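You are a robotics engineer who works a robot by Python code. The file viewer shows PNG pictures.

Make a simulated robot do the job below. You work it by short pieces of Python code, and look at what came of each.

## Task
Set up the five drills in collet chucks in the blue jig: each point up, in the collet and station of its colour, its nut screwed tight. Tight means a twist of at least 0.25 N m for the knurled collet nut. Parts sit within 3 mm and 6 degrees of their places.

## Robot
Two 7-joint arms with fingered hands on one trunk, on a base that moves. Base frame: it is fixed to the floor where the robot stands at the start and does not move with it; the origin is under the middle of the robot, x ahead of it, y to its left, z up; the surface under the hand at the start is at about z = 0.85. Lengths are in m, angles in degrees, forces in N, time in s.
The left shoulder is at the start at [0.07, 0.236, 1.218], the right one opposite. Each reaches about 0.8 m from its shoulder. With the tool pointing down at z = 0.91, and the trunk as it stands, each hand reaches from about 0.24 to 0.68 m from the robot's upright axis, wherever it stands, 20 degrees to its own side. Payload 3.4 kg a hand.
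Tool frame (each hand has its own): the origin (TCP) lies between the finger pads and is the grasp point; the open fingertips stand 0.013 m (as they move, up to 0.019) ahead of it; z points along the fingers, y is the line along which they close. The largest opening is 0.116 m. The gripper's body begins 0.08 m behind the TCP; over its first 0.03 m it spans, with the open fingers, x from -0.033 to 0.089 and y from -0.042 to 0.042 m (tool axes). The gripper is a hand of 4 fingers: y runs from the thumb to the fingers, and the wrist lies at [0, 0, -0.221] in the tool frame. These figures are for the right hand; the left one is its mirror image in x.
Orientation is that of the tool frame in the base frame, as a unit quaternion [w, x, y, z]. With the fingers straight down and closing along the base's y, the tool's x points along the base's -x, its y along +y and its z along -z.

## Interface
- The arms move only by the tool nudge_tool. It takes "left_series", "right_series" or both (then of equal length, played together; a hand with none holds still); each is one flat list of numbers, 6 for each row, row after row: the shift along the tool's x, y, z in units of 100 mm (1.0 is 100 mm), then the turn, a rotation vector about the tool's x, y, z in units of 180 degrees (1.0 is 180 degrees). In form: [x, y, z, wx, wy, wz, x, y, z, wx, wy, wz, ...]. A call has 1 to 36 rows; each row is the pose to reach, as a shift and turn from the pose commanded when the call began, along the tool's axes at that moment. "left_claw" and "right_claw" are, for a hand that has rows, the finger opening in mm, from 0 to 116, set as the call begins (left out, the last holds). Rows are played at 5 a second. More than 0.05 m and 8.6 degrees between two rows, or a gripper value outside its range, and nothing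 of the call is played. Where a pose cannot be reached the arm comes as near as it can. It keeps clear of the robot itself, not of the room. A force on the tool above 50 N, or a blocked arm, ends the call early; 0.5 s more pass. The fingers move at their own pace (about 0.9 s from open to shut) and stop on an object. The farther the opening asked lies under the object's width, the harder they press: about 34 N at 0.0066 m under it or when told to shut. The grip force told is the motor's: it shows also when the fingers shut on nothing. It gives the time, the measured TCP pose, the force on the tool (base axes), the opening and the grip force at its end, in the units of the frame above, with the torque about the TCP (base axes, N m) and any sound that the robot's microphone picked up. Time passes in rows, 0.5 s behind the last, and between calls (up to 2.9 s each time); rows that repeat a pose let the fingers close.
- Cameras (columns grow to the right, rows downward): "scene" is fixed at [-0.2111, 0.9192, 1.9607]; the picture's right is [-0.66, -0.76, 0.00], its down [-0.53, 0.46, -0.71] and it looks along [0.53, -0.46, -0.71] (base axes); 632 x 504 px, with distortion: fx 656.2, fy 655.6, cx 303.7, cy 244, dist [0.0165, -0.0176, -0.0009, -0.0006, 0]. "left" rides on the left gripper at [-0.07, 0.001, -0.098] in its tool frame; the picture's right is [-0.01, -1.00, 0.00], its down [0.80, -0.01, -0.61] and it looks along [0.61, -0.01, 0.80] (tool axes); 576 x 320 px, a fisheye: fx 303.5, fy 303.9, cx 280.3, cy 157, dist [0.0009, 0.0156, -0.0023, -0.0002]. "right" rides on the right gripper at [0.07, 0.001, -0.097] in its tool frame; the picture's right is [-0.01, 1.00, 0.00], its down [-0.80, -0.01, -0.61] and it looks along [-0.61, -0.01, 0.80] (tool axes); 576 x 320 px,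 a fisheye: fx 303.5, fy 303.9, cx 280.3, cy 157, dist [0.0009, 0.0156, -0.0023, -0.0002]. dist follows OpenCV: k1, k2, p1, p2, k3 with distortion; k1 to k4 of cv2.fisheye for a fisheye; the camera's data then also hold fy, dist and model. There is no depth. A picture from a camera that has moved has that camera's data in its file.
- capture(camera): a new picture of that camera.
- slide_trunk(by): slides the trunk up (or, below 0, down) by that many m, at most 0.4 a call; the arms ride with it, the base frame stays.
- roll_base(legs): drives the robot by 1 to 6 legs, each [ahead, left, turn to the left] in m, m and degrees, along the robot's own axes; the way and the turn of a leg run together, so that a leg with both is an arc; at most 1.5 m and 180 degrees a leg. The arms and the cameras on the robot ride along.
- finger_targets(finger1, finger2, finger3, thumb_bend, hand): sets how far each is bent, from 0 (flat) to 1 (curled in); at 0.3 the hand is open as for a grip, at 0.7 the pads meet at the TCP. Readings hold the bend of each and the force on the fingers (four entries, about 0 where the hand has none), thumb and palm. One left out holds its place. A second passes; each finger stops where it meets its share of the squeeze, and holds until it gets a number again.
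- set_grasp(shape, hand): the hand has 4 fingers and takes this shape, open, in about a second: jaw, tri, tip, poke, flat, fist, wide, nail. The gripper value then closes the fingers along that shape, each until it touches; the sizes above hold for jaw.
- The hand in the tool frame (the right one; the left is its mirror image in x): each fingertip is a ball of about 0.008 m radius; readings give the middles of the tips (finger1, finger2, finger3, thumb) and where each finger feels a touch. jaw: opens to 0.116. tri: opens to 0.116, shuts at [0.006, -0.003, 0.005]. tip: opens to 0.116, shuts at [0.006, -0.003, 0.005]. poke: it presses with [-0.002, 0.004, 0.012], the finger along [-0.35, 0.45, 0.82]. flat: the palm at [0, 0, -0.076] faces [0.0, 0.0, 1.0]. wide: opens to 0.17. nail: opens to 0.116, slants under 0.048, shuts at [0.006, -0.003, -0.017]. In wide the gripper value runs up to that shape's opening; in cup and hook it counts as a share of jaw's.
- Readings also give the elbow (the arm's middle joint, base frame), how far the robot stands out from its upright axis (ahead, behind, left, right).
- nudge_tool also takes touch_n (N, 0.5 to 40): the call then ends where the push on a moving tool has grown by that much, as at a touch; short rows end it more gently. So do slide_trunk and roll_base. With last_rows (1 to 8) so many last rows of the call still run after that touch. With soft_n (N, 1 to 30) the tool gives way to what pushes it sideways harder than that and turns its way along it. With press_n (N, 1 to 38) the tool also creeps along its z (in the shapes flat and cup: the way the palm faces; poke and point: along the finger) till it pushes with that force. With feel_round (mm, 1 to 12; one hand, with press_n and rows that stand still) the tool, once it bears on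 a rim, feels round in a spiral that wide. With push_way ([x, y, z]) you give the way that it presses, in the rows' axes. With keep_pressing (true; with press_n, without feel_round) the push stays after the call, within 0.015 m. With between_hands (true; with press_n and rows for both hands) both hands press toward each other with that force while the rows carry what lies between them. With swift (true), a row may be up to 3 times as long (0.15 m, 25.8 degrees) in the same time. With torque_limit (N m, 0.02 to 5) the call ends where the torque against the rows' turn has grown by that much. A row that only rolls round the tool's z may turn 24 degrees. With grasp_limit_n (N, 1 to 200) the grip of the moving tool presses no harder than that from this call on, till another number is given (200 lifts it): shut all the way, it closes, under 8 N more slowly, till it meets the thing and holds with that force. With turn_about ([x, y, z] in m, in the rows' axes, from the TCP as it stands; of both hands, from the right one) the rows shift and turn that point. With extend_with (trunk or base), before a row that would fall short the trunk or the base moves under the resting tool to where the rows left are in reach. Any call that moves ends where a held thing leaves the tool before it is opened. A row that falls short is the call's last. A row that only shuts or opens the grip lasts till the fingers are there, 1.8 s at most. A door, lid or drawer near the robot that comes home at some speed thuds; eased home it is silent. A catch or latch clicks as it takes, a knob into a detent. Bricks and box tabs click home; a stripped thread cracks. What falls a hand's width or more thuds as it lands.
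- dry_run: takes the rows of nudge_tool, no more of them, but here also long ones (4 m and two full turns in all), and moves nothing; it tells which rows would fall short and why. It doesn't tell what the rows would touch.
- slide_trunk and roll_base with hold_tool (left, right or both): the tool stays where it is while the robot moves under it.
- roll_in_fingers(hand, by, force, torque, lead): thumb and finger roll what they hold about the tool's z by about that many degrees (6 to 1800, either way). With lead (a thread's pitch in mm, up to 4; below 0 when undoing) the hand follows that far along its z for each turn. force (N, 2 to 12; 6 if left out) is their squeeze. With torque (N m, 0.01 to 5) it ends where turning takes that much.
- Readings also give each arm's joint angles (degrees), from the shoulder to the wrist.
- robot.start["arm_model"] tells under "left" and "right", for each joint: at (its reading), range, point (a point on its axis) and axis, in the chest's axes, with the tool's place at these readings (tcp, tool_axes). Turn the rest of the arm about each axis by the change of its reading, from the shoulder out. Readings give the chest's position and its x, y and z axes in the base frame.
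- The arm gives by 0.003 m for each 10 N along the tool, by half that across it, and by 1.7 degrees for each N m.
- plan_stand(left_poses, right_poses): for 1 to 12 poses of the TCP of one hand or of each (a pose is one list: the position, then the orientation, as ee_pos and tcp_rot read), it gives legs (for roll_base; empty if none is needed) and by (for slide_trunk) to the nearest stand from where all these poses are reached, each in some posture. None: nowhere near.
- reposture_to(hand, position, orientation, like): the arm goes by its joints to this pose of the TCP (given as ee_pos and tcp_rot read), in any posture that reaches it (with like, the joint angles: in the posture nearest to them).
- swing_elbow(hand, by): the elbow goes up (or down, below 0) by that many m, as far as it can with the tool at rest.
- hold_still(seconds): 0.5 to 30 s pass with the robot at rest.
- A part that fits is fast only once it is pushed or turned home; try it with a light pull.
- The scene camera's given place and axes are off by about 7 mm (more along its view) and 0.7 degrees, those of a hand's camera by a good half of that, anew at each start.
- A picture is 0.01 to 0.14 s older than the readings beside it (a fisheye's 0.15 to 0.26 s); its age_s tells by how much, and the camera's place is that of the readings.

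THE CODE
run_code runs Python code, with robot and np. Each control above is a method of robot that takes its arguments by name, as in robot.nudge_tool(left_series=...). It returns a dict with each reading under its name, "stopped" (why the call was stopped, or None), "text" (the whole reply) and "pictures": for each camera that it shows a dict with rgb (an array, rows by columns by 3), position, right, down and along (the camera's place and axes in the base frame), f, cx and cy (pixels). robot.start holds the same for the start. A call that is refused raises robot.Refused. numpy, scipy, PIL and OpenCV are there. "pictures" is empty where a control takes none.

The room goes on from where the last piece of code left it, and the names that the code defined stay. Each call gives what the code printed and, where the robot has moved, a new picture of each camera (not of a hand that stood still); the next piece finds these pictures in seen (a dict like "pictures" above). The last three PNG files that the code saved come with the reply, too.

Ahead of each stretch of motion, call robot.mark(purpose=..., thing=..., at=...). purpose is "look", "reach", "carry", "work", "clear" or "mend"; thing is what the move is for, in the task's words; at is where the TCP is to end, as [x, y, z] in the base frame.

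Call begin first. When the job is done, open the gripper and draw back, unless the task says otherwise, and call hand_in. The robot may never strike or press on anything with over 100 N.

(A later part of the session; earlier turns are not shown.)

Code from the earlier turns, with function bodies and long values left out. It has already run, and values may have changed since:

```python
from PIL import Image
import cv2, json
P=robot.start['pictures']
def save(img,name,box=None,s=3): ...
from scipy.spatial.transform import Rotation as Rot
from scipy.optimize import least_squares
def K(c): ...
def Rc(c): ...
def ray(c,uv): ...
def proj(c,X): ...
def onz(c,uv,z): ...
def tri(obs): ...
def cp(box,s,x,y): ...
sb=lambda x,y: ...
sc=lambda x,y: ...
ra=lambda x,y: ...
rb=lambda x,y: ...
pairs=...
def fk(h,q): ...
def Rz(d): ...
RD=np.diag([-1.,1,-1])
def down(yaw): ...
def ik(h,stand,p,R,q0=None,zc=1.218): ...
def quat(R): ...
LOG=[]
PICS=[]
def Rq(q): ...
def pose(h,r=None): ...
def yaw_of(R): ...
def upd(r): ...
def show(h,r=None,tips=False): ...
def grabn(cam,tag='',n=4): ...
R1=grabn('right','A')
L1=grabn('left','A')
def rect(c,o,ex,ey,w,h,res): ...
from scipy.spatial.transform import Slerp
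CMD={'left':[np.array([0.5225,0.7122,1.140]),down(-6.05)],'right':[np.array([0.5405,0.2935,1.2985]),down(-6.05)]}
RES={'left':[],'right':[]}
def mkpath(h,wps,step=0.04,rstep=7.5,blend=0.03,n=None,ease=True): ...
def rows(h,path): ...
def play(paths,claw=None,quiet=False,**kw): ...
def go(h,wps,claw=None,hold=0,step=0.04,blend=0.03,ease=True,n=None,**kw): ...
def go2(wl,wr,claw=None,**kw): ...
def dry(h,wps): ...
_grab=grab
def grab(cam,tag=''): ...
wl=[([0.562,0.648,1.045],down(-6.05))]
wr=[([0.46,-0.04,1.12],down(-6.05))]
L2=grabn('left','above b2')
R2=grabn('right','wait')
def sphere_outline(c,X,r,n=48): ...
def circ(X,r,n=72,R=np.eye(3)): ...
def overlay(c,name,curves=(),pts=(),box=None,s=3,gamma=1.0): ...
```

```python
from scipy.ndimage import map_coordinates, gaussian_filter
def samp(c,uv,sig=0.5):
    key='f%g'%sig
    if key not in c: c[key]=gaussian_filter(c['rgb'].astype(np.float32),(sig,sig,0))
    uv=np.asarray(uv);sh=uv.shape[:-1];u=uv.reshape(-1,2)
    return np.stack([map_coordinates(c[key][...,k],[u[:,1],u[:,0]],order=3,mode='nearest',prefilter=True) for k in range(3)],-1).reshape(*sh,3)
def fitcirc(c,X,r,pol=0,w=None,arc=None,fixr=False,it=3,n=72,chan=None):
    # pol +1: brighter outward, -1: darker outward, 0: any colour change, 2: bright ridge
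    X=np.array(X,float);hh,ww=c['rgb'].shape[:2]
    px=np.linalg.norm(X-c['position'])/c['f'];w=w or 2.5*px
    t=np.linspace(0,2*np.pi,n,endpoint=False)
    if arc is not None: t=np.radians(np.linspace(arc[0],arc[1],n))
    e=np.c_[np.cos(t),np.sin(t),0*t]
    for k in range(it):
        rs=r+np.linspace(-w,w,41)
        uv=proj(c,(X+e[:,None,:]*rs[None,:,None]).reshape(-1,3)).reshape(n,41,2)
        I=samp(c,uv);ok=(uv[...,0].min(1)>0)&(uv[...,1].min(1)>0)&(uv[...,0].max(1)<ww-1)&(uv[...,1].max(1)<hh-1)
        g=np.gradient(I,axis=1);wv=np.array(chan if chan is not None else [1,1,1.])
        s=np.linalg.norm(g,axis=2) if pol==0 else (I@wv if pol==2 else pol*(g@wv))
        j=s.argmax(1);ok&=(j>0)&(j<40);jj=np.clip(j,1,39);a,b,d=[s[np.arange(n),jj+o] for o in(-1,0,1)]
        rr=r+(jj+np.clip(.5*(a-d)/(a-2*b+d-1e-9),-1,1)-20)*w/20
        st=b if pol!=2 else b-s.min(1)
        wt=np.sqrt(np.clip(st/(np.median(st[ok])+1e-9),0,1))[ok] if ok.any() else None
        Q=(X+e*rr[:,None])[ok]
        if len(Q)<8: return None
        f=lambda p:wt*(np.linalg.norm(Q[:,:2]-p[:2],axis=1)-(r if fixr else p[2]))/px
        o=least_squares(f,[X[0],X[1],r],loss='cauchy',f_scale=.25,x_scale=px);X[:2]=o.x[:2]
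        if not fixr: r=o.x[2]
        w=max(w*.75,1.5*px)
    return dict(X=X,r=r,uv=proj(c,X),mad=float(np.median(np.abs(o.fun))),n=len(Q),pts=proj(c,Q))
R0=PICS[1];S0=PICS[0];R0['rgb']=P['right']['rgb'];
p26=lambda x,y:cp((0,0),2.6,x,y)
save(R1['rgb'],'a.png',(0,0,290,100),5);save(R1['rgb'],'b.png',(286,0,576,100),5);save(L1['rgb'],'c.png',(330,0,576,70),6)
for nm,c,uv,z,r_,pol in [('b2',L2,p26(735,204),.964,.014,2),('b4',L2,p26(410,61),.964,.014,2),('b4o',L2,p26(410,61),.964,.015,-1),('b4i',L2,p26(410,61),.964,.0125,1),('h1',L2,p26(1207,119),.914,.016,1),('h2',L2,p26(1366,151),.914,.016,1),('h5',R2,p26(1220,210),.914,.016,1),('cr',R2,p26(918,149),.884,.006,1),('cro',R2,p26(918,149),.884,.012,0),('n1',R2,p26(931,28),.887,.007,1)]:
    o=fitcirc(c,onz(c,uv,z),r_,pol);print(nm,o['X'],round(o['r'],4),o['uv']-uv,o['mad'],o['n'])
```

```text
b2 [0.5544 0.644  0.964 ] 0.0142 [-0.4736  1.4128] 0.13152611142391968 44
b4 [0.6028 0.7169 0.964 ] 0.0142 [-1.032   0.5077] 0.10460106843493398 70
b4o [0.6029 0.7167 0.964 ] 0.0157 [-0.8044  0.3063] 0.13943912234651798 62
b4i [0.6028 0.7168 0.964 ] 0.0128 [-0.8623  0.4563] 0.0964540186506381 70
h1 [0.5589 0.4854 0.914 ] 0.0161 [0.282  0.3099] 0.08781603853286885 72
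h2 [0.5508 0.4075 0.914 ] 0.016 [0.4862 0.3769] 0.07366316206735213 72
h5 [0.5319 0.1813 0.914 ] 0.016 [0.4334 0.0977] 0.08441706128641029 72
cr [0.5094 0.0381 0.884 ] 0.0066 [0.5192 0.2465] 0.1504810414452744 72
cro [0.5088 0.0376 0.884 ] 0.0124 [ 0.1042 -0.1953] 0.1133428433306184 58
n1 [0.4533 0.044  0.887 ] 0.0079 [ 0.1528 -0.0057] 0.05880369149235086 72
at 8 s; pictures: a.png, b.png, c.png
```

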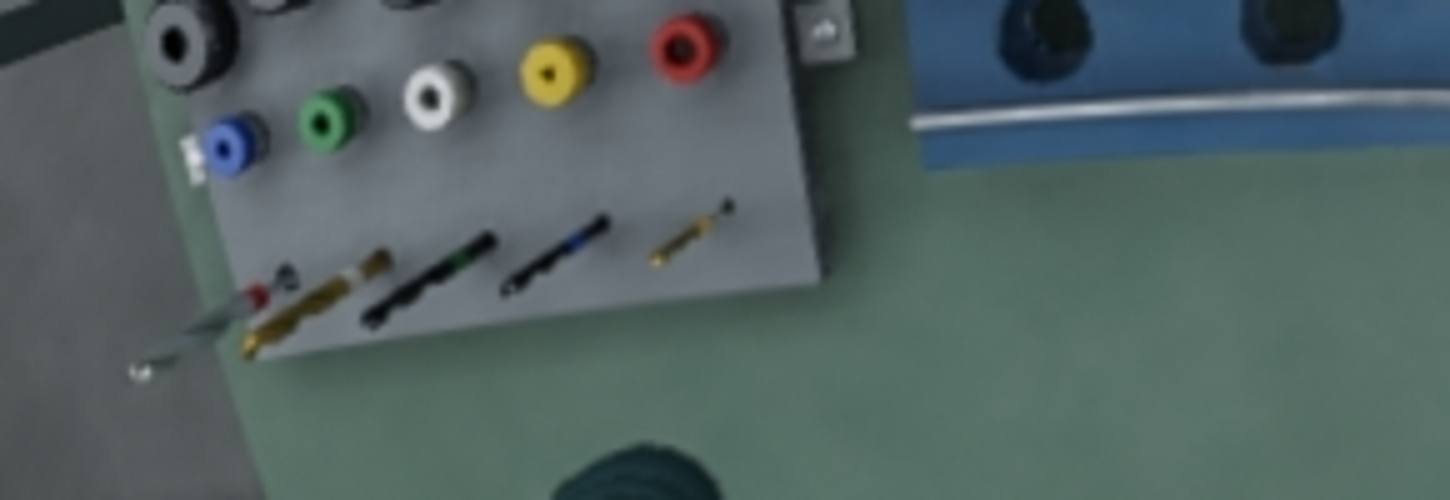

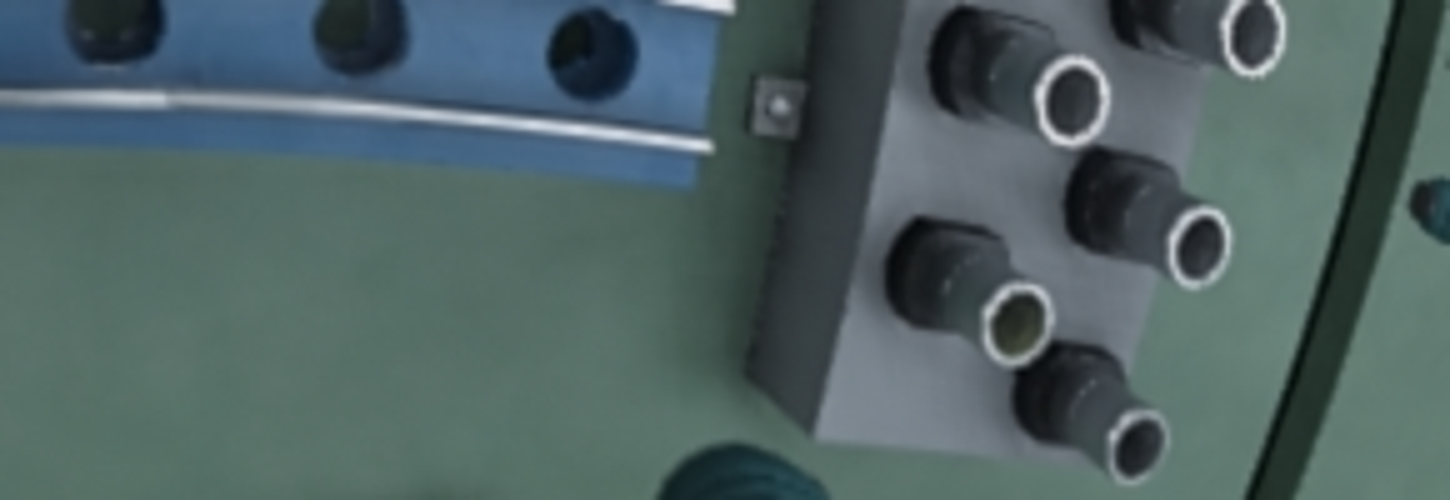

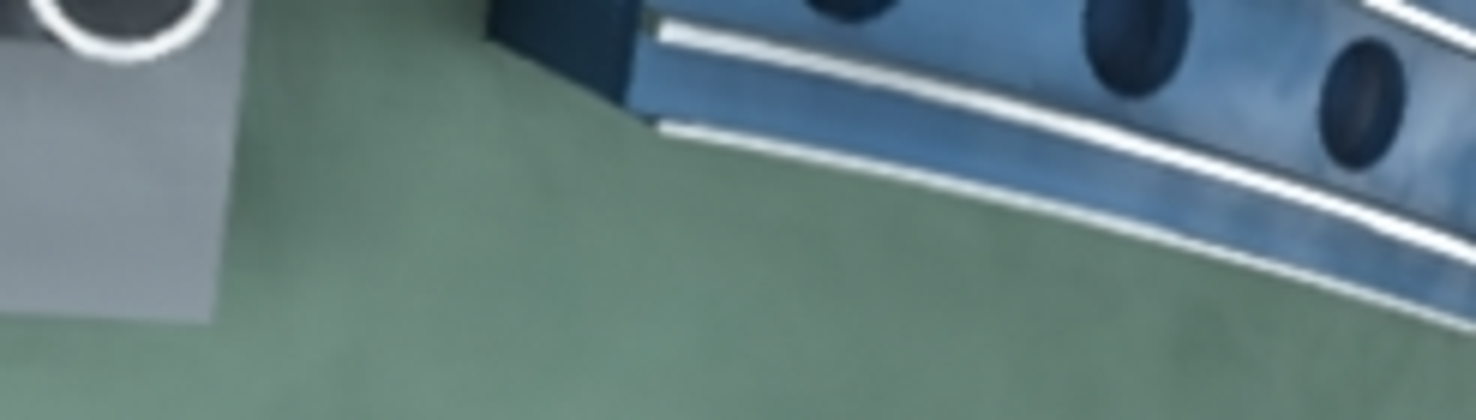

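```python
S0=PICS[0];R0=PICS[1]
MOUNT0={}
for cam,l in(('left',(PICS[2],L1,L2)),('right',(R0,R1,R2))):
    MOUNT0[cam]=(np.mean([c['tR'].T@(c['position']-c['tp']) for c in l],0),Rot.from_matrix([c['tR'].T@Rc(c) for c in l]).mean().as_matrix())
print(MOUNT0)
OBS=[] # (pic id, feature, uv, sigma)
ZG={'h':.914,'b':.964,'c':.884,'n':.887}
RAD={'h':(.016,1),'b':(.0142,2),'n':(.0079,1),'c_red':(.0064,1),'c_wh':(.0054,1),'c_gr':(.0046,1),'c_bl':(.0037,1),'c_yel':(.0028,1)}
def addc(c,nm,uv,sig=.25):
    r_,pol=RAD.get(nm,RAD.get(nm[0]))
    o=fitcirc(c,onz(c,uv,ZG[nm[0]]),r_,pol,w=2.0*np.linalg.norm(onz(c,uv,ZG[nm[0]])-c['position'])/c['f'])
    if o is None or np.linalg.norm(o['uv']-uv)>2.2 or o['mad']>.3 or o['n']<30: print('skip',c['id'],nm,o and (o['uv']-uv,o['mad'],o['n']));return
    OBS.append((c['id'],nm,o['uv'],sig if o['n']>60 else 2*sig))
def addp(c,nm,uv,sig=.6): OBS.append((c['id'],nm,np.array(uv,float),sig))
for k,(a,b) in pairs.items():
    for c,uv in((S0,a),(R0,b)):
        if k[0] in'hcn' or k in('b1','b2','b3','b4'): addc(c,k,uv,.3)
        else: addp(c,k,uv,.8)
addc(S0,'b5',sc(267,552))
for k,uv in(('h5',(283,325)),('h4',(486,358)),('h2',(831,426))): addc(R0,k,rb(*uv))
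addp(R0,'sTr',ra(122,338));addp(R0,'sTl',ra(1248,394));addp(R0,'sJr',rb(101,240));addp(S0,'sJl',sc(581,440));addp(S0,'blkC',sc(247,719));addp(S0,'blkD',sc(62,389))
a5=lambda x,y:cp((0,0),5,x,y);b5=lambda x,y:cp((286,0),5,x,y);c6=lambda x,y:cp((330,0),6,x,y)
for k,uv in dict(c_bl=(223,150),c_gr=(321,123),c_wh=(428,97),c_yel=(549,74),c_red=(682,49),n5=(173,44),h5=(1046,34),h4=(1291,20)).items(): addc(R1,k,a5(*uv))
for k,uv in dict(h3=(115,20),h2=(361,29),h1=(592,53),b2=(1072,100),b5=(1252,33),b4=(1199,246),b1=(1018,323),b3=(1137,445)).items(): addc(R1,k,b5(*uv))
addp(R1,'trayA',a5(820,282));addp(R1,'sTl',a5(825,31));addp(R1,'sJl',b5(780,106));addp(R1,'jigA',b5(693,188));addp(R1,'blkA',b5(815,438))
for k,uv in dict(dyb=(727,206),drb=(288,277),dyt=(657,261),dbt=(505,291),dgt=(367,322),dwt=(247,351),drt=(139,372)).items(): addp(R1,k,a5(*uv),.8)
addp(S0,'drt',sb(608,96),.8)
addc(L1,'b5',cp((210,0),8,432,265));addp(L1,'blkB',cp((210,0),8,1246,430));addp(L1,'blkC',cp((210,0),8,191,412));addc(L1,'h2',c6(1137,25));addc(L1,'h3',c6(1363,103))
for k,uv in dict(b2=(735,207),b4=(408,62),h1=(1207,119),h2=(1366,151)).items(): addc(L2,k,p26(*uv))
addp(L2,'sJl',p26(995,50));addp(L2,'blkB',p26(833,341))
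for k,uv in dict(c_bl=(431,159),c_gr=(548,150),c_wh=(669,146),c_yel=(797,147),c_red=(918,149),n5=(389,63),n3=(665,21),n2=(799,21),n1=(931,28),h5=(1220,210),h4=(1338,225),h3=(1431,239)).items(): addc(R2,k,p26(*uv))
for k,uv in dict(sTr=(373,155),sTl=(993,143),sJr=(1067,149),trayA=(952,317),dyb=(899,260),drb=(464,265),dyt=(925,325),dwt=(529,366),drt=(400,376)).items(): addp(R2,k,p26(*uv),.8)
def fittip(c,uv,rpx,a0,a1,fixr=False):
    uv=np.array(uv,float);t=np.radians(np.linspace(a0,a1,40));e=np.c_[np.cos(t),-np.sin(t)]
    for w in(5,3,2):
        rs=rpx+np.linspace(-w,w,41);I=samp(c,uv+e[:,None,:]*rs[None,:,None]);s=np.gradient(I.sum(2),axis=1);Q=uv+e*rs[s.argmax(1)][:,None]
        o=least_squares(lambda p:np.linalg.norm(Q-p[:2],axis=1)-(rpx if fixr else p[2]),[*uv,rpx],loss='cauchy',f_scale=.3);uv=o.x[:2];rpx=rpx if fixr else o.x[2]
    return uv,rpx,np.median(np.abs(o.fun)),Q
q36=lambda x,y:cp((90,30),3.6,x,y)
TIPS=[]
for c,l in((L2,[(0,(392,212),18,-30,110),(1,(430,478),15,-40,50),(2,(978,480),15,130,220),(3,(1030,220),18,70,210)]),(R2,[(0,(1240,275),18,70,200),(1,(1168,515),15,90,190),(2,(210,515),15,-10,90),(3,(135,278),18,-20,110)])):
    Qs=[]
    for i,uv,rp,a0,a1 in l:
        u,rp,mad,Q=fittip(c,q36(*uv),rp,a0,a1);Qs.append(Q);L_=np.linalg.norm(c['tips'][i]-MOUNT0[c['cam']][0]);print(c['cam'],i,u,rp,mad,'r mm',rp/303.5*L_*1000);TIPS.append((c['id'],i,Q))
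    overlay(c,c['cam']+'.png',Qs,box=(90,30,490,200),s=3.6,gamma=.7)
```

```text
{'left': (array([-0.0704,  0.0002, -0.0983]), array([[-0.0085,  0.7949,  0.6067],
       [-1.    , -0.007 , -0.0048],
       [ 0.0004, -0.6067,  0.7949]])), 'right': (array([ 0.0699,  0.0007, -0.0966]), array([[-0.0089, -0.7957, -0.6057],
       [ 1.    , -0.0075, -0.0049],
       [-0.0007, -0.6057,  0.7957]]))}
skip 4 h2 (array([-0.1084,  0.1622]), 0.32243115571714975, 48)
left 0 [198.7139  87.6943] 17.67859864982682 0.1598098562816208 r mm 7.048467742907443
left 1 [206.7994 162.9854] 18.04456497726524 0.09805642716437646 r mm 8.395561810645454
left 2 [362.1835 163.5785] 17.050504293598163 0.09640542220633286 r mm 7.928656081399997
left 3 [375.3087  91.2267] 18.629312156875677 0.08233311579048319 r mm 7.34017693393133
right 0 [432.4392 105.1947] 16.71096058120615 0.21928380802633107 r mm 7.2228293326358255
right 1 [413.5359 172.466 ] 15.671286912280737 0.10445740444784324 r mm 7.73106000711966
right 2 [148.1631 172.3607] 15.516459793116484 0.09872703715579956 r mm 7.704972276944821
right 3 [127.9933 105.8511] 17.509634402204142 0.19872712028305273 r mm 7.5731851358992515
at 8 s; pictures: left.png, right.png
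```

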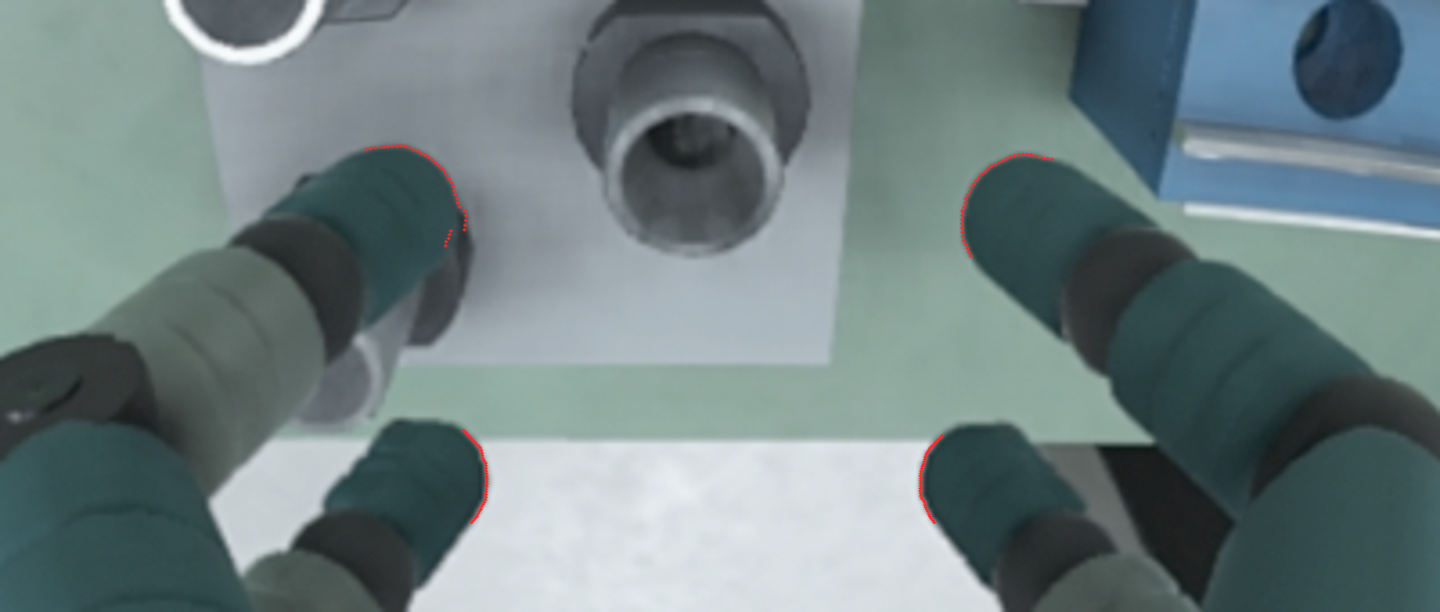

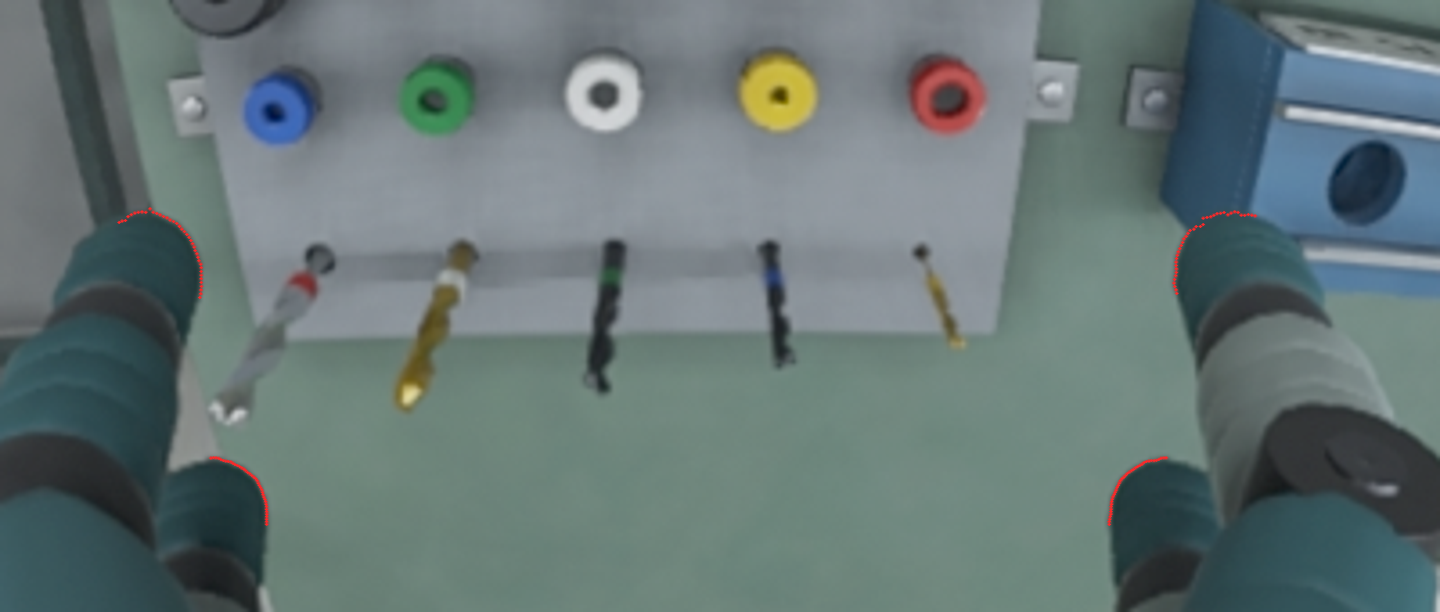

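```python
for c in (PICS[1],PICS[2]): c['cp']=None
def camwith(c,pos,R):
    d={k:c[k] for k in('f','fy','cx','cy','dist','model','rgb','cam','id') if k in c};d['position']=pos;d['right'],d['down'],d['along']=R.T
    if 'f0.5' in c: d['f0.5']=c['f0.5']
    return d
def rv(v): return Rot.from_rotvec(v).as_matrix()
def tool_meas(c):
    t,Rm=MOUNT0[c['cam']];R=Rc(c)@Rm.T;return c['position']-R@t,R
FEAT={}
def zgroup(k):
    if k[0] in'hn' and k[1].isdigit(): return k[0]
    if k[0]=='b' and k[1].isdigit(): return 'b'
    if k[:2]=='c_': return 'c'
    if k[:3]=='blk' and k!='blkBb': return 'blk'
    if k[:4]=='tray' or (k[0]=='d' and k[2:]=='b'): return 'tray'
    if k[0]=='s': return 's'
    if k=='jigA': return 'h'
    if k[0]=='B': return 'B'
    if k[0]=='C': return 'C'
    return k
def BA(verbose=True,tipw=1.):
    global MOUNT,POSE,FEAT,SCN,JIG
    ids=sorted({o[0] for o in OBS});names=sorted({o[1] for o in OBS})
    names=[k for k in names if sum(o[1]==k for o in OBS)>=2 or zgroup(k)!=k]
    obs=[o for o in OBS if o[1] in names];groups=sorted({zgroup(k) for k in names})
    hid=[i for i in ids if PICS[i]['cam']!='scene']
    for k in names:
        if k not in FEAT:
            l=[(PICS[o[0]],o[2]) for o in obs if o[1]==k]
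            FEAT[k]=tri(l)[0] if len(l)>1 else onz(*l[0],np.mean([v[2] for kk,v in FEAT.items() if zgroup(kk)==zgroup(k)] or [.86]))
    x0=np.r_[np.zeros(18+6*len(hid)),np.concatenate([FEAT[k][:2] for k in names]),[np.mean([FEAT[k][2] for k in names if zgroup(k)==g]) for g in groups],0.0075,0.]
    n0=18+6*len(hid);by={i:[o for o in obs if o[0]==i] for i in ids};TM={i:tool_meas(PICS[i]) for i in hid}
    def unpack(x):
        M={cam:(MOUNT0[cam][0]+x[6*j:6*j+3],rv(x[6*j+3:6*j+6])@MOUNT0[cam][1]) for j,cam in enumerate(('left','right'))}
        Sx=(S0['position']+x[12:15],rv(x[15:18])@Rc(S0))
        Pz={i:(TM[i][0]+x[18+6*j:21+6*j],rv(x[21+6*j:24+6*j])@TM[i][1]) for j,i in enumerate(hid)}
        z=dict(zip(groups,x[n0+2*len(names):]));F={k:np.r_[x[n0+2*j:n0+2*j+2],z[zgroup(k)]] for j,k in enumerate(names)}
        return M,Sx,Pz,F
    def f(x,det=False):
        M,Sx,Pz,F=unpack(x);res=[];dd=[]
        for i in ids:
            c=PICS[i]
            if c['cam']=='scene': cc=camwith(c,*Sx)
            else: cc=camwith(c,Pz[i][0]+Pz[i][1]@M[c['cam']][0],Pz[i][1]@M[c['cam']][1])
            e=proj(cc,np.array([F[o[1]] for o in by[i]]))-np.array([o[2] for o in by[i]]);dd+=[(i,o[1],ee) for o,ee in zip(by[i],e)]
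            res.append((e/np.array([o[3] for o in by[i]])[:,None]).ravel())
        for j in(0,1): res+=[x[6*j:6*j+3]/.004,x[6*j+3:6*j+6]/.006]
        res+=[x[12:15]/.008,x[15:18]/.012]
        for j,i in enumerate(hid):
            res+=[x[18+6*j:21+6*j]/.0012,x[21+6*j:24+6*j]/.0015]
        hs=np.array([F['h%d'%i][:2] for i in range(1,6)]);res.append((hs[2:]-2*hs[1:-1]+hs[:-2]).ravel()/.0001)
        for i,k,Q in TIPS:
            c=PICS[i];cc=camwith(c,*M[c['cam']]);d=ray(cc,Q[::4]);v=c['tips'][k]+[0,0,x[-1]]-cc['position']
            e=np.linalg.norm(np.cross(d,v),axis=1)-x[-2];res.append(tipw*e/.0015);dd.append((i,'tip%d'%k,np.array([e.mean(),e.std()])*1000))
        res.append([(x[-2]-.0078)/.0005,x[-1]/.001])
        return dd if det else np.concatenate(res)
    o=least_squares(f,x0,loss='soft_l1',f_scale=1.5,x_scale=1e-3)
    MOUNT,SCN,POSE,F=unpack(o.x);FEAT.update(F)
    sd=np.sqrt(np.diag(np.linalg.pinv(o.jac.T@o.jac)))
    if verbose:
        print('cost',o.cost,len(o.fun),'tip',o.x[-2:])
        for j,cam in enumerate(('left','right','scene')): print(cam,o.x[6*j:6*j+3]*1000,np.degrees(o.x[6*j+3:6*j+6]),'sd',(sd[6*j:6*j+3]*1000).round(1))
        for j,i in enumerate(hid):
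            c=PICS[i];print(i,c['cam'],c['tag'],'d',(o.x[18+6*j:21+6*j]*1000).round(1),np.degrees(o.x[21+6*j:24+6*j]).round(2),'vs cmd',None if c.get('cp') is None else (((POSE[i][0]-c['cp'])*1000).round(1),np.degrees(Rot.from_matrix(POSE[i][1]@c['cR'].T).as_rotvec()).round(2)))
        print([(i,k,e.round(1)) for i,k,e in f(o.x,True) if np.abs(e).max()>.8])
def cal(c,pose_=None):
    if c['cam']=='scene': return camwith(c,*SCN)
    p,R=pose_ or POSE.get(c['id']) or tool_meas(c);t,Rm=MOUNT[c['cam']];return camwith(c,p+R@t,R@Rm)
BA()
for k,v in FEAT.items(): print(k,v)
```

```text
cost 101.58463797571133 400 tip [0.008  0.0005]
left [ 2.333   3.3339 -4.4393] [ 0.2787  0.0497 -0.0073] sd [0.9 0.5 1.7]
right [ 3.7168  0.0572 -6.1026] [ 0.1697  0.0398 -0.2159] sd [0.7 0.5 1.3]
scene [ 0.3033  3.0422 -3.149 ] [-0.0767 -0.2072 -0.3358] sd [4.9 3.9 4.7]
1 right start d [0.7 0.8 0.3] [ 0.01 -0.03  0.03] vs cmd None
4 right A d [-0.3 -0.2  0.3] [ 0.02  0.02 -0.03] vs cmd (array([ 0.6, -0.1,  0.3]), array([-0.23,  0.11, -0.04]))
5 left A d [-0.6 -1.2  0.8] [-0.03  0.01  0.02] vs cmd (array([-0.8, -0.8, -0.1]), array([-0.24,  0.23, -0.03]))
6 left above b2 d [ 0.8  0.9 -0.6] [ 0.01 -0.01 -0.02] vs cmd (array([-1.2, -2.1,  0.5]), array([-0.13,  0.14,  0.04]))
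7 right wait d [-0.6 -0.4 -0.7] [-0.04  0.02  0.01] vs cmd (array([-0.4, -1.9,  2.1]), array([-0.16,  0.04,  0.01]))
[(0, 'b1', array([0.1, 1. ])), (0, 'sJl', array([-1.2, -1.1])), (4, 'h4', array([0.1, 0.8])), (4, 'sJl', array([-21.4, -12.1]))]
b1 [0.6336 0.6388 0.9709]
b2 [0.5542 0.6475 0.9709]
b3 [0.682  0.7109 0.9709]
b4 [0.6019 0.7191 0.9709]
b5 [0.5226 0.7276 0.9709]
blkA [0.7039 0.5959 0.914 ]
blkB [0.4765 0.6188 0.914 ]
blkBb [0.4762 0.6204 0.8509]
blkC [0.4921 0.7675 0.914 ]
blkD [0.7192 0.7427 0.914 ]
c_bl [ 0.4821 -0.1851  0.8864]
c_gr [ 0.4877 -0.1293  0.8864]
c_red [0.5054 0.0381 0.8864]
c_wh [ 0.4937 -0.0734  0.8864]
c_yel [ 0.4998 -0.0175  0.8864]
dbb [ 0.564  -0.0244  0.8677]
dbt [ 0.5641 -0.0246  0.9451]
dgb [ 0.5583 -0.0801  0.8677]
dgt [ 0.5587 -0.0793  0.9574]
drb [ 0.547  -0.1921  0.8677]
drt [ 0.5454 -0.1893  0.9726]
dwb [ 0.5524 -0.1361  0.8677]
dwt [ 0.5526 -0.1355  0.9641]
dyb [0.5704 0.0311 0.8677]
dyt [0.5705 0.0315 0.9327]
h1 [0.558  0.4901 0.9205]
h2 [0.5498 0.4124 0.9205]
h3 [0.5416 0.3347 0.9205]
h4 [0.5335 0.2571 0.9205]
h5 [0.5253 0.1794 0.9205]
jigA [0.6032 0.5293 0.9205]
n1 [0.4489 0.044  0.8883]
n2 [ 0.4429 -0.0118  0.8883]
n3 [ 0.4372 -0.0674  0.8883]
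n4 [ 0.4185 -0.1317  0.8883]
n5 [ 0.4323 -0.1921  0.8883]
sJl [0.5653 0.5471 0.8574]
sJr [0.5174 0.1228 0.8574]
sTl [0.514  0.0823 0.8574]
sTr [ 0.4813 -0.2299  0.8574]
trayA [0.607  0.0606 0.8677]
trayB [0.4197 0.0801 0.8677]
trayC [ 0.3903 -0.2074  0.8677]
at 8 s; pictures: none, as the robot has not moved
```

```python
OBS=[o for o in OBS if not(o[0]==4 and o[1]=='sJl')];BA(False)
YAW=-6.0
OFF={'left':np.array([-1.0,-1.7,0.3])/1000,'right':np.array([-0.3,-1.5,1.5])/1000}
tgt=np.r_[FEAT['b2'][:2],0.995]-OFF['left']
robot.mark(purpose='reach',thing='chuck body',at=[*FEAT['b2'][:2],0.95])
r=go('left',[(tgt,down(YAW))],claw=38,hold=1);show('left',tips=True)
L3=grabn('left','pre b2');save(L3['rgb'],'a.png',None,2.6)
```

```text
left t 9.1 pos [0.5537 0.6468 0.9949] yaw -6.1 z [-0.002 -0.002 -1.   ] F [0.3, 0.7, 0.5] T [0.0, -0.01, 0.0] w 0.0374 g 0.1 q [-0.7, 99.9, -4.6, 115.8, -83.2, 81.0, -65.0] stop None
   meas-cmd mm [-1.6 -2.4  0.2] rot [-0.11  0.12 -0.07]
left t 9.1 pos [0.5537 0.6468 0.9949] yaw -6.1 z [-0.002 -0.002 -1.   ] F [0.3, 0.7, 0.5] T [0.0, -0.01, 0.0] w 0.0374 g 0.1 q [-0.7, 99.9, -4.6, 115.8, -83.2, 81.0, -65.0] stop None
   tips [[-0.0199, 0.0257, 0.0034], [0.0191, 0.0256, 0.0042], [0.0186, -0.0257, 0.0052], [-0.0194, -0.027, 0.005]] ff [0.1, 0.0, 0.0, 0.1, 0.0, 0.0] bend [0.58, 0.58, 0.57, 0.57]
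at 9 s; pictures: scene, left, a.png
```

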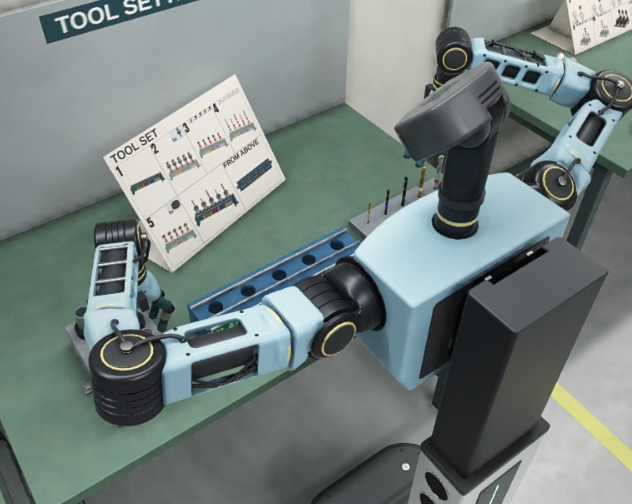

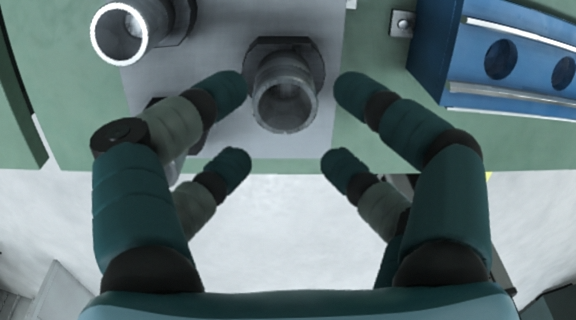

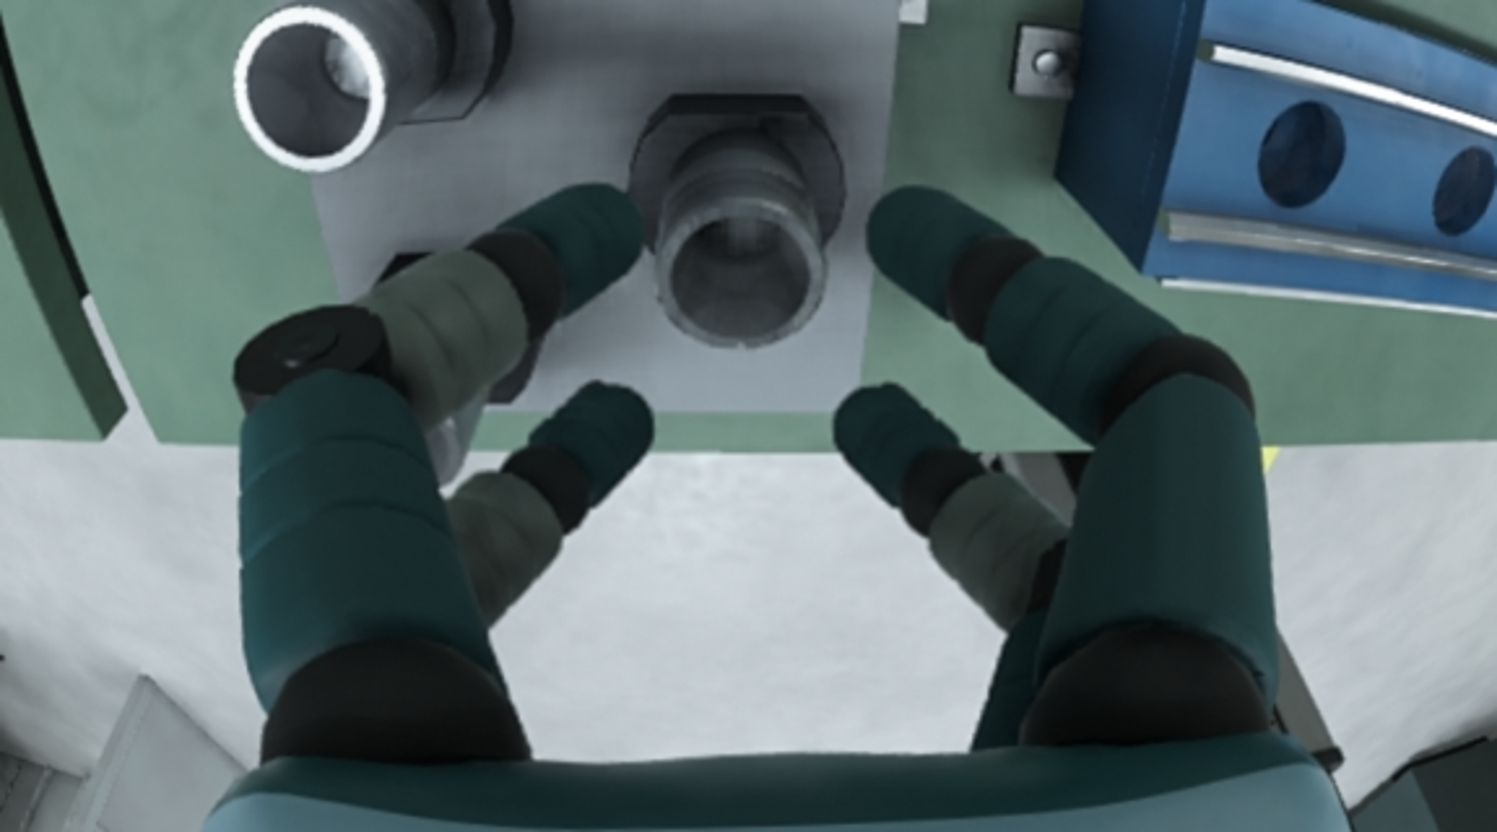

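```python
RAD['b']=(.0139,2);RAD['h']=(.0159,1)
def auto(c,names,sig=.25,tol=3.0,verbose=True):
    global OBS
    OBS=[o for o in OBS if not(o[0]==c['id'] and o[1] in names)]
    cc=cal(c);out={}
    for k in names:
        uv=proj(cc,FEAT[k]);hh,ww=c['rgb'].shape[:2]
        if not(-5<uv[0]<ww+5 and -5<uv[1]<hh+5): continue
        r_,pol=RAD.get(k,RAD.get(k[0]));px=np.linalg.norm(FEAT[k]-cc['position'])/c['f']
        o=fitcirc(cc,FEAT[k],r_,pol,w=min(tol*px,.8*r_),it=4)
        if o is None or o['mad']>.3 or o['n']<30 or abs(o['r']-r_)>.8*px+.0002:
            if verbose: print('skip',k,o and (o['mad'],o['n'],o['r']))
            continue
        OBS.append((c['id'],k,o['uv'],sig if o['n']>60 else 2*sig));out[k]=o
        if verbose: print('  ',k,'d mm',((o['X']-FEAT[k])*1000).round(1)[:2],'r %.2f mad %.2f n %d'%(o['r']*1000,o['mad'],o['n']))
    return out
o=auto(L3,['b2','b4','h1','h2']);addp(L3,'sJl',p26(1046,62));addp(L3,'blkB',p26(858,412))
BA()
p,R=POSE[L3['id']];print('b2 in tool',R.T@(FEAT['b2']-p)*1000,FEAT['b2'])
overlay(L3,'a.png',[v['pts'] for v in o.values()],box=(80,0,576,160),s=3,gamma=.7);
```

```text
b2 d mm [ 0.4 -0.9] r 13.77 mad 0.28 n 43
   b4 d mm [-0.3 -1.4] r 13.75 mad 0.16 n 72
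   h1 d mm [-0.1  0.1] r 15.96 mad 0.08 n 72
   h2 d mm [-0.1  0.6] r 15.83 mad 0.08 n 63
cost 20.3033146111405 416 tip [0.0079 0.0005]
left [ 2.0812  3.4134 -4.6783] [ 0.2954  0.101  -0.0255] sd [0.9 0.5 1.6]
right [ 3.7433  0.0197 -6.0523] [ 0.1622  0.0179 -0.2174] sd [0.7 0.5 1.3]
scene [ 1.1564  1.898  -2.3757] [-0.0435 -0.1577 -0.3172] sd [4.8 3.7 4.6]
1 right start d [0.7 0.7 0.3] [ 0.01 -0.02  0.03] vs cmd None
4 right A d [-0.3 -0.1  0.2] [ 0.02  0.01 -0.03] vs cmd (array([ 0.6, -0.1,  0.2]), array([-0.24,  0.1 , -0.04]))
5 left A d [-0.6 -1.5  0.5] [-0.02  0.01  0.02] vs cmd (array([-0.8, -1.1, -0.3]), array([-0.24,  0.23, -0.03]))
6 left above b2 d [ 0.6  0.6 -0.9] [ 0.01 -0.   -0.01] vs cmd (array([-1.4, -2.4,  0.3]), array([-0.13,  0.14,  0.04]))
7 right wait d [-0.7 -0.6 -0.8] [-0.03  0.02  0.01] vs cmd (array([-0.4, -2. ,  2. ]), array([-0.15,  0.04,  0.02]))
8 left pre b2 d [0.3 0.5 0.7] [-0.01 -0.    0.  ] vs cmd (array([-1.9, -2.2,  0. ]), array([-0.15,  0.08, -0.02]))
[(0, 'b1', array([0., 1.]))]
b2 in tool [-0.8573  0.4207 23.7474] [0.5543 0.6472 0.971 ]
at 9 s; pictures: a.png
```

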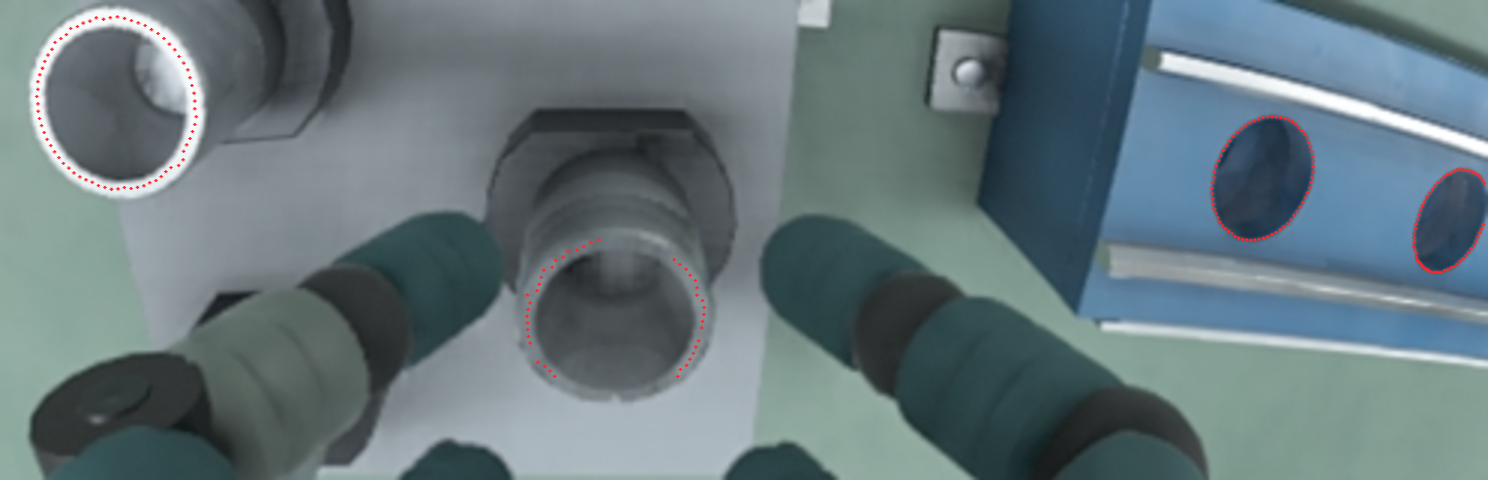

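```python
OFF['left']=np.array([-1.7,-2.3,0.1])/1000
def at(h,xy,z,yaw=None): return (np.r_[xy[0],xy[1],z]-OFF[h],down(YAW if yaw is None else yaw))
def grip(h,w,limit=None,n=1,**kw):
    if limit: kw['grasp_limit_n']=limit
    r=play({h:[tuple(CMD[h])]*n},{h:w},**kw);print('   tips',r[h+'_fingertips'],'ff',r[h+'_finger forces']);return r
r=go('left',[at('left',FEAT['b2'],0.955)],step=.025)
r=grip('left',0,limit=16,n=2)
L4=grabn('left','grip b2');save(L4['rgb'],'a.png',None,2.6)
```

```text
left t 10.4 pos [0.5546 0.647  0.9558] yaw -6.1 z [-0.002  0.    -1.   ] F [0.2, 0.4, -0.5] T [0.02, -0.01, -0.01] w 0.0379 g 0.0 q [-12.9, 97.8, 1.6, 114.9, -87.8, 76.5, -64.3] stop None
   meas-cmd mm [-1.4 -2.5  0.9] rot [ 0.01  0.11 -0.07]
left t 13.5 pos [0.5548 0.6466 0.9545] yaw -6.1 z [-0.004 -0.002 -1.   ] F [-0.3, -0.9, -0.6] T [-0.04, 0.0, 0.01] w 0.006 g 12.3 q [-13.1, 97.8, 1.6, 114.9, -87.8, 76.5, -64.4] stop None
   meas-cmd mm [-1.2 -2.9 -0.4] rot [-0.1   0.23 -0.07]
   tips [[-0.0195, 0.0028, 0.002], [0.0191, 0.0131, 0.0042], [0.019, -0.0124, 0.0042], [-0.0196, -0.003, 0.0014]] ff [0.1, 10.3, 13.7, 0.0, 0.0, 0.0]
at 13 s; pictures: scene, left, a.png
```

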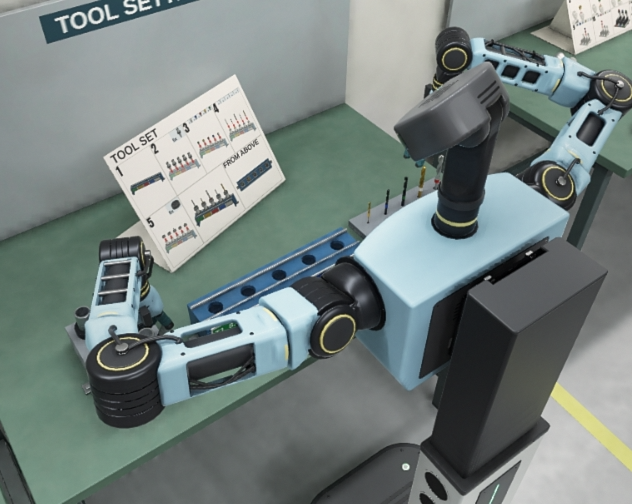

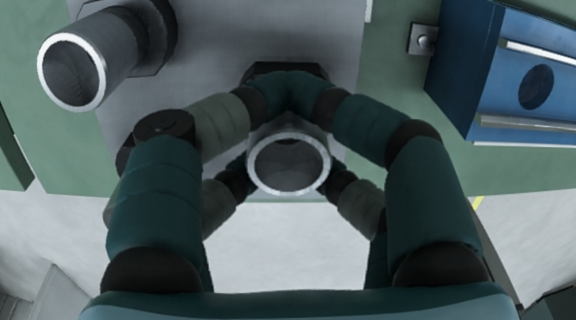

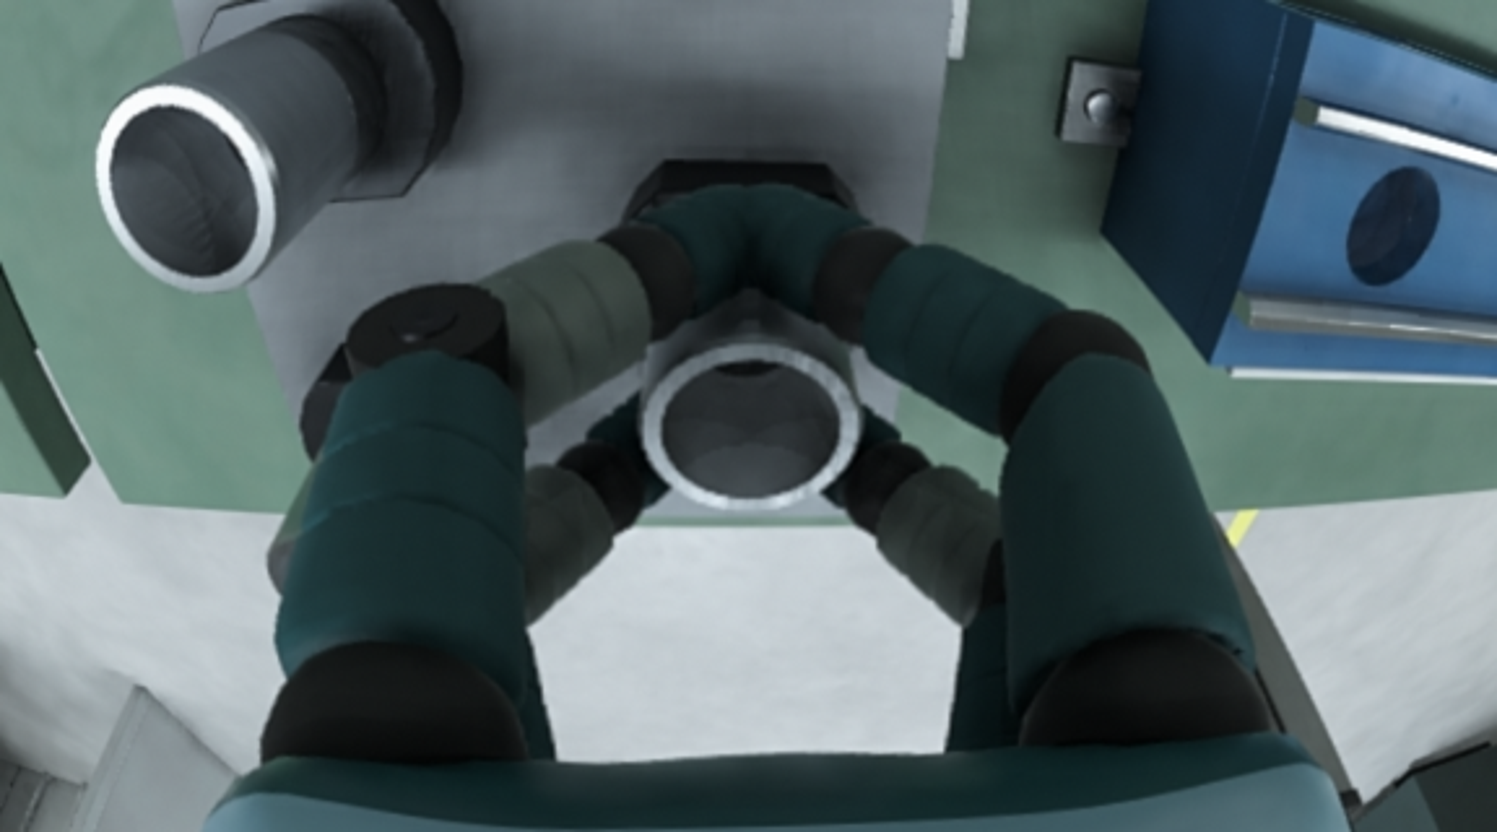

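```python
print(LOG[-1]['text'])
def tc(c): return cal(c,(np.zeros(3),RD))   # camera with the tool at the origin, pointing down, yaw 0
cc=tc(L4)
for z in (0.012,0.016,0.020):
    X=onz(cc,p26(750,425),z);o=fitcirc(cc,X,.0139,2,it=4);o2=fitcirc(cc,X,.0126,1,it=4);print(z,o['X']*1000,o['r'],o['mad'],o2['X']*1000,o2['r'])
cv=[sphere_outline(cc,RD@t,0.008) for t in L4['tips']]
o=fitcirc(cc,onz(cc,p26(750,425),.016),.0139,2,it=4)
cv+=[proj(cc,circ([o['X'][0],o['X'][1],z],.015)) for z in(.016,-.002)]
overlay(L4,'a.png',cv,box=(190,40,390,220),s=6,gamma=.55);
overlay(L4,'b.png',[],box=(190,40,390,220),s=6,gamma=.55);
```

```text
t: 13.5
left_ee_pos: [0.5548, 0.6466, 0.9545]
left_tcp_rot: [-0.002, 0.053, 0.999, -0.001]
left_force: [-0.3, -0.9, -0.6]
left_mean force: [0.2, -0.03, -0.31]
left_ft_torque: [-0.04, 0.0, 0.01]
left_gripper_width: 0.006
left_grasp_force: 12.3
left_shape: tri
left_bend: [0.73, 0.67, 0.67, 0.76]
left_finger forces: [0.1, 10.3, 13.7, 0.0, 0.0, 0.0]
left_fingertips: [[-0.0195, 0.0028, 0.002], [0.0191, 0.0131, 0.0042], [0.019, -0.0124, 0.0042], [-0.0196, -0.003, 0.0014]]
left_touch: [-, [0.0143, 0.0093, 0.0039], [0.0145, -0.0095, 0.0042], -]
left_joint angles: [-13.1, 97.8, 1.6, 114.9, -87.8, 76.5, -64.4]
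left_elbow: [0.2853, 0.7746, 1.2499]
right_ee_pos: [0.4598, -0.0414, 1.1228]
right_tcp_rot: [0.0, 0.053, 0.999, -0.001]
right_force: [-0.4, -1.1, -0.1]
right_mean force: [0.04, -0.1, 0.1]
right_ft_torque: [0.01, 0.01, -0.03]
right_gripper_width: 0.1157
right_grasp_force: 0.1
right_shape: jaw
right_bend: [0.3, 0.3, 0.3, 0.3]
right_finger forces: [0.0, 0.1, 0.0, 0.1, 0.0, 0.1]
right_fingertips: [[0.0191, 0.0665, 0.0049], [-0.0193, 0.066, 0.0044], [-0.0187, -0.0662, 0.0053], [0.0192, -0.0656, 0.0047]]
right_joint angles: [122.7, 76.0, -100.0, 124.0, 108.9, -103.6, -40.4]
right_elbow: [0.2274, -0.2235, 1.2618]
left joints allow a turn about the tool's z of: [100.0, -260.0]
trunk travel left (down, up): [-0.725, 0.215]
robot x, y, heading: [0.1305, 0.2834, -6.0]
stands out: [0.483, 0.263, 0.574, 0.56]
chest position: [0.1311, 0.2852, 1.2171]
chest axes: [[0.9944, -0.1055, -0.0021], [0.1055, 0.9944, -0.0006], [0.0022, 0.0004, 1.0]]
0.012 [-6.3044 -0.6627 12.    ] 0.014449784483946258 0.270412445524847 [-6.0522 -0.5985 12.    ] 0.013384298725749075
0.016 [-3.0094 -0.6548 16.    ] 0.0139226925297214 0.32034694349160703 [-2.7834 -0.4121 16.    ] 0.01279591914738923
0.02 [ 0.9778 -0.1417 20.    ] 0.013932386280918729 0.2954356512977173 [ 0.4855 -0.2257 20.    ] 0.012207539688714924
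at 13 s; pictures: a.png, b.png
```

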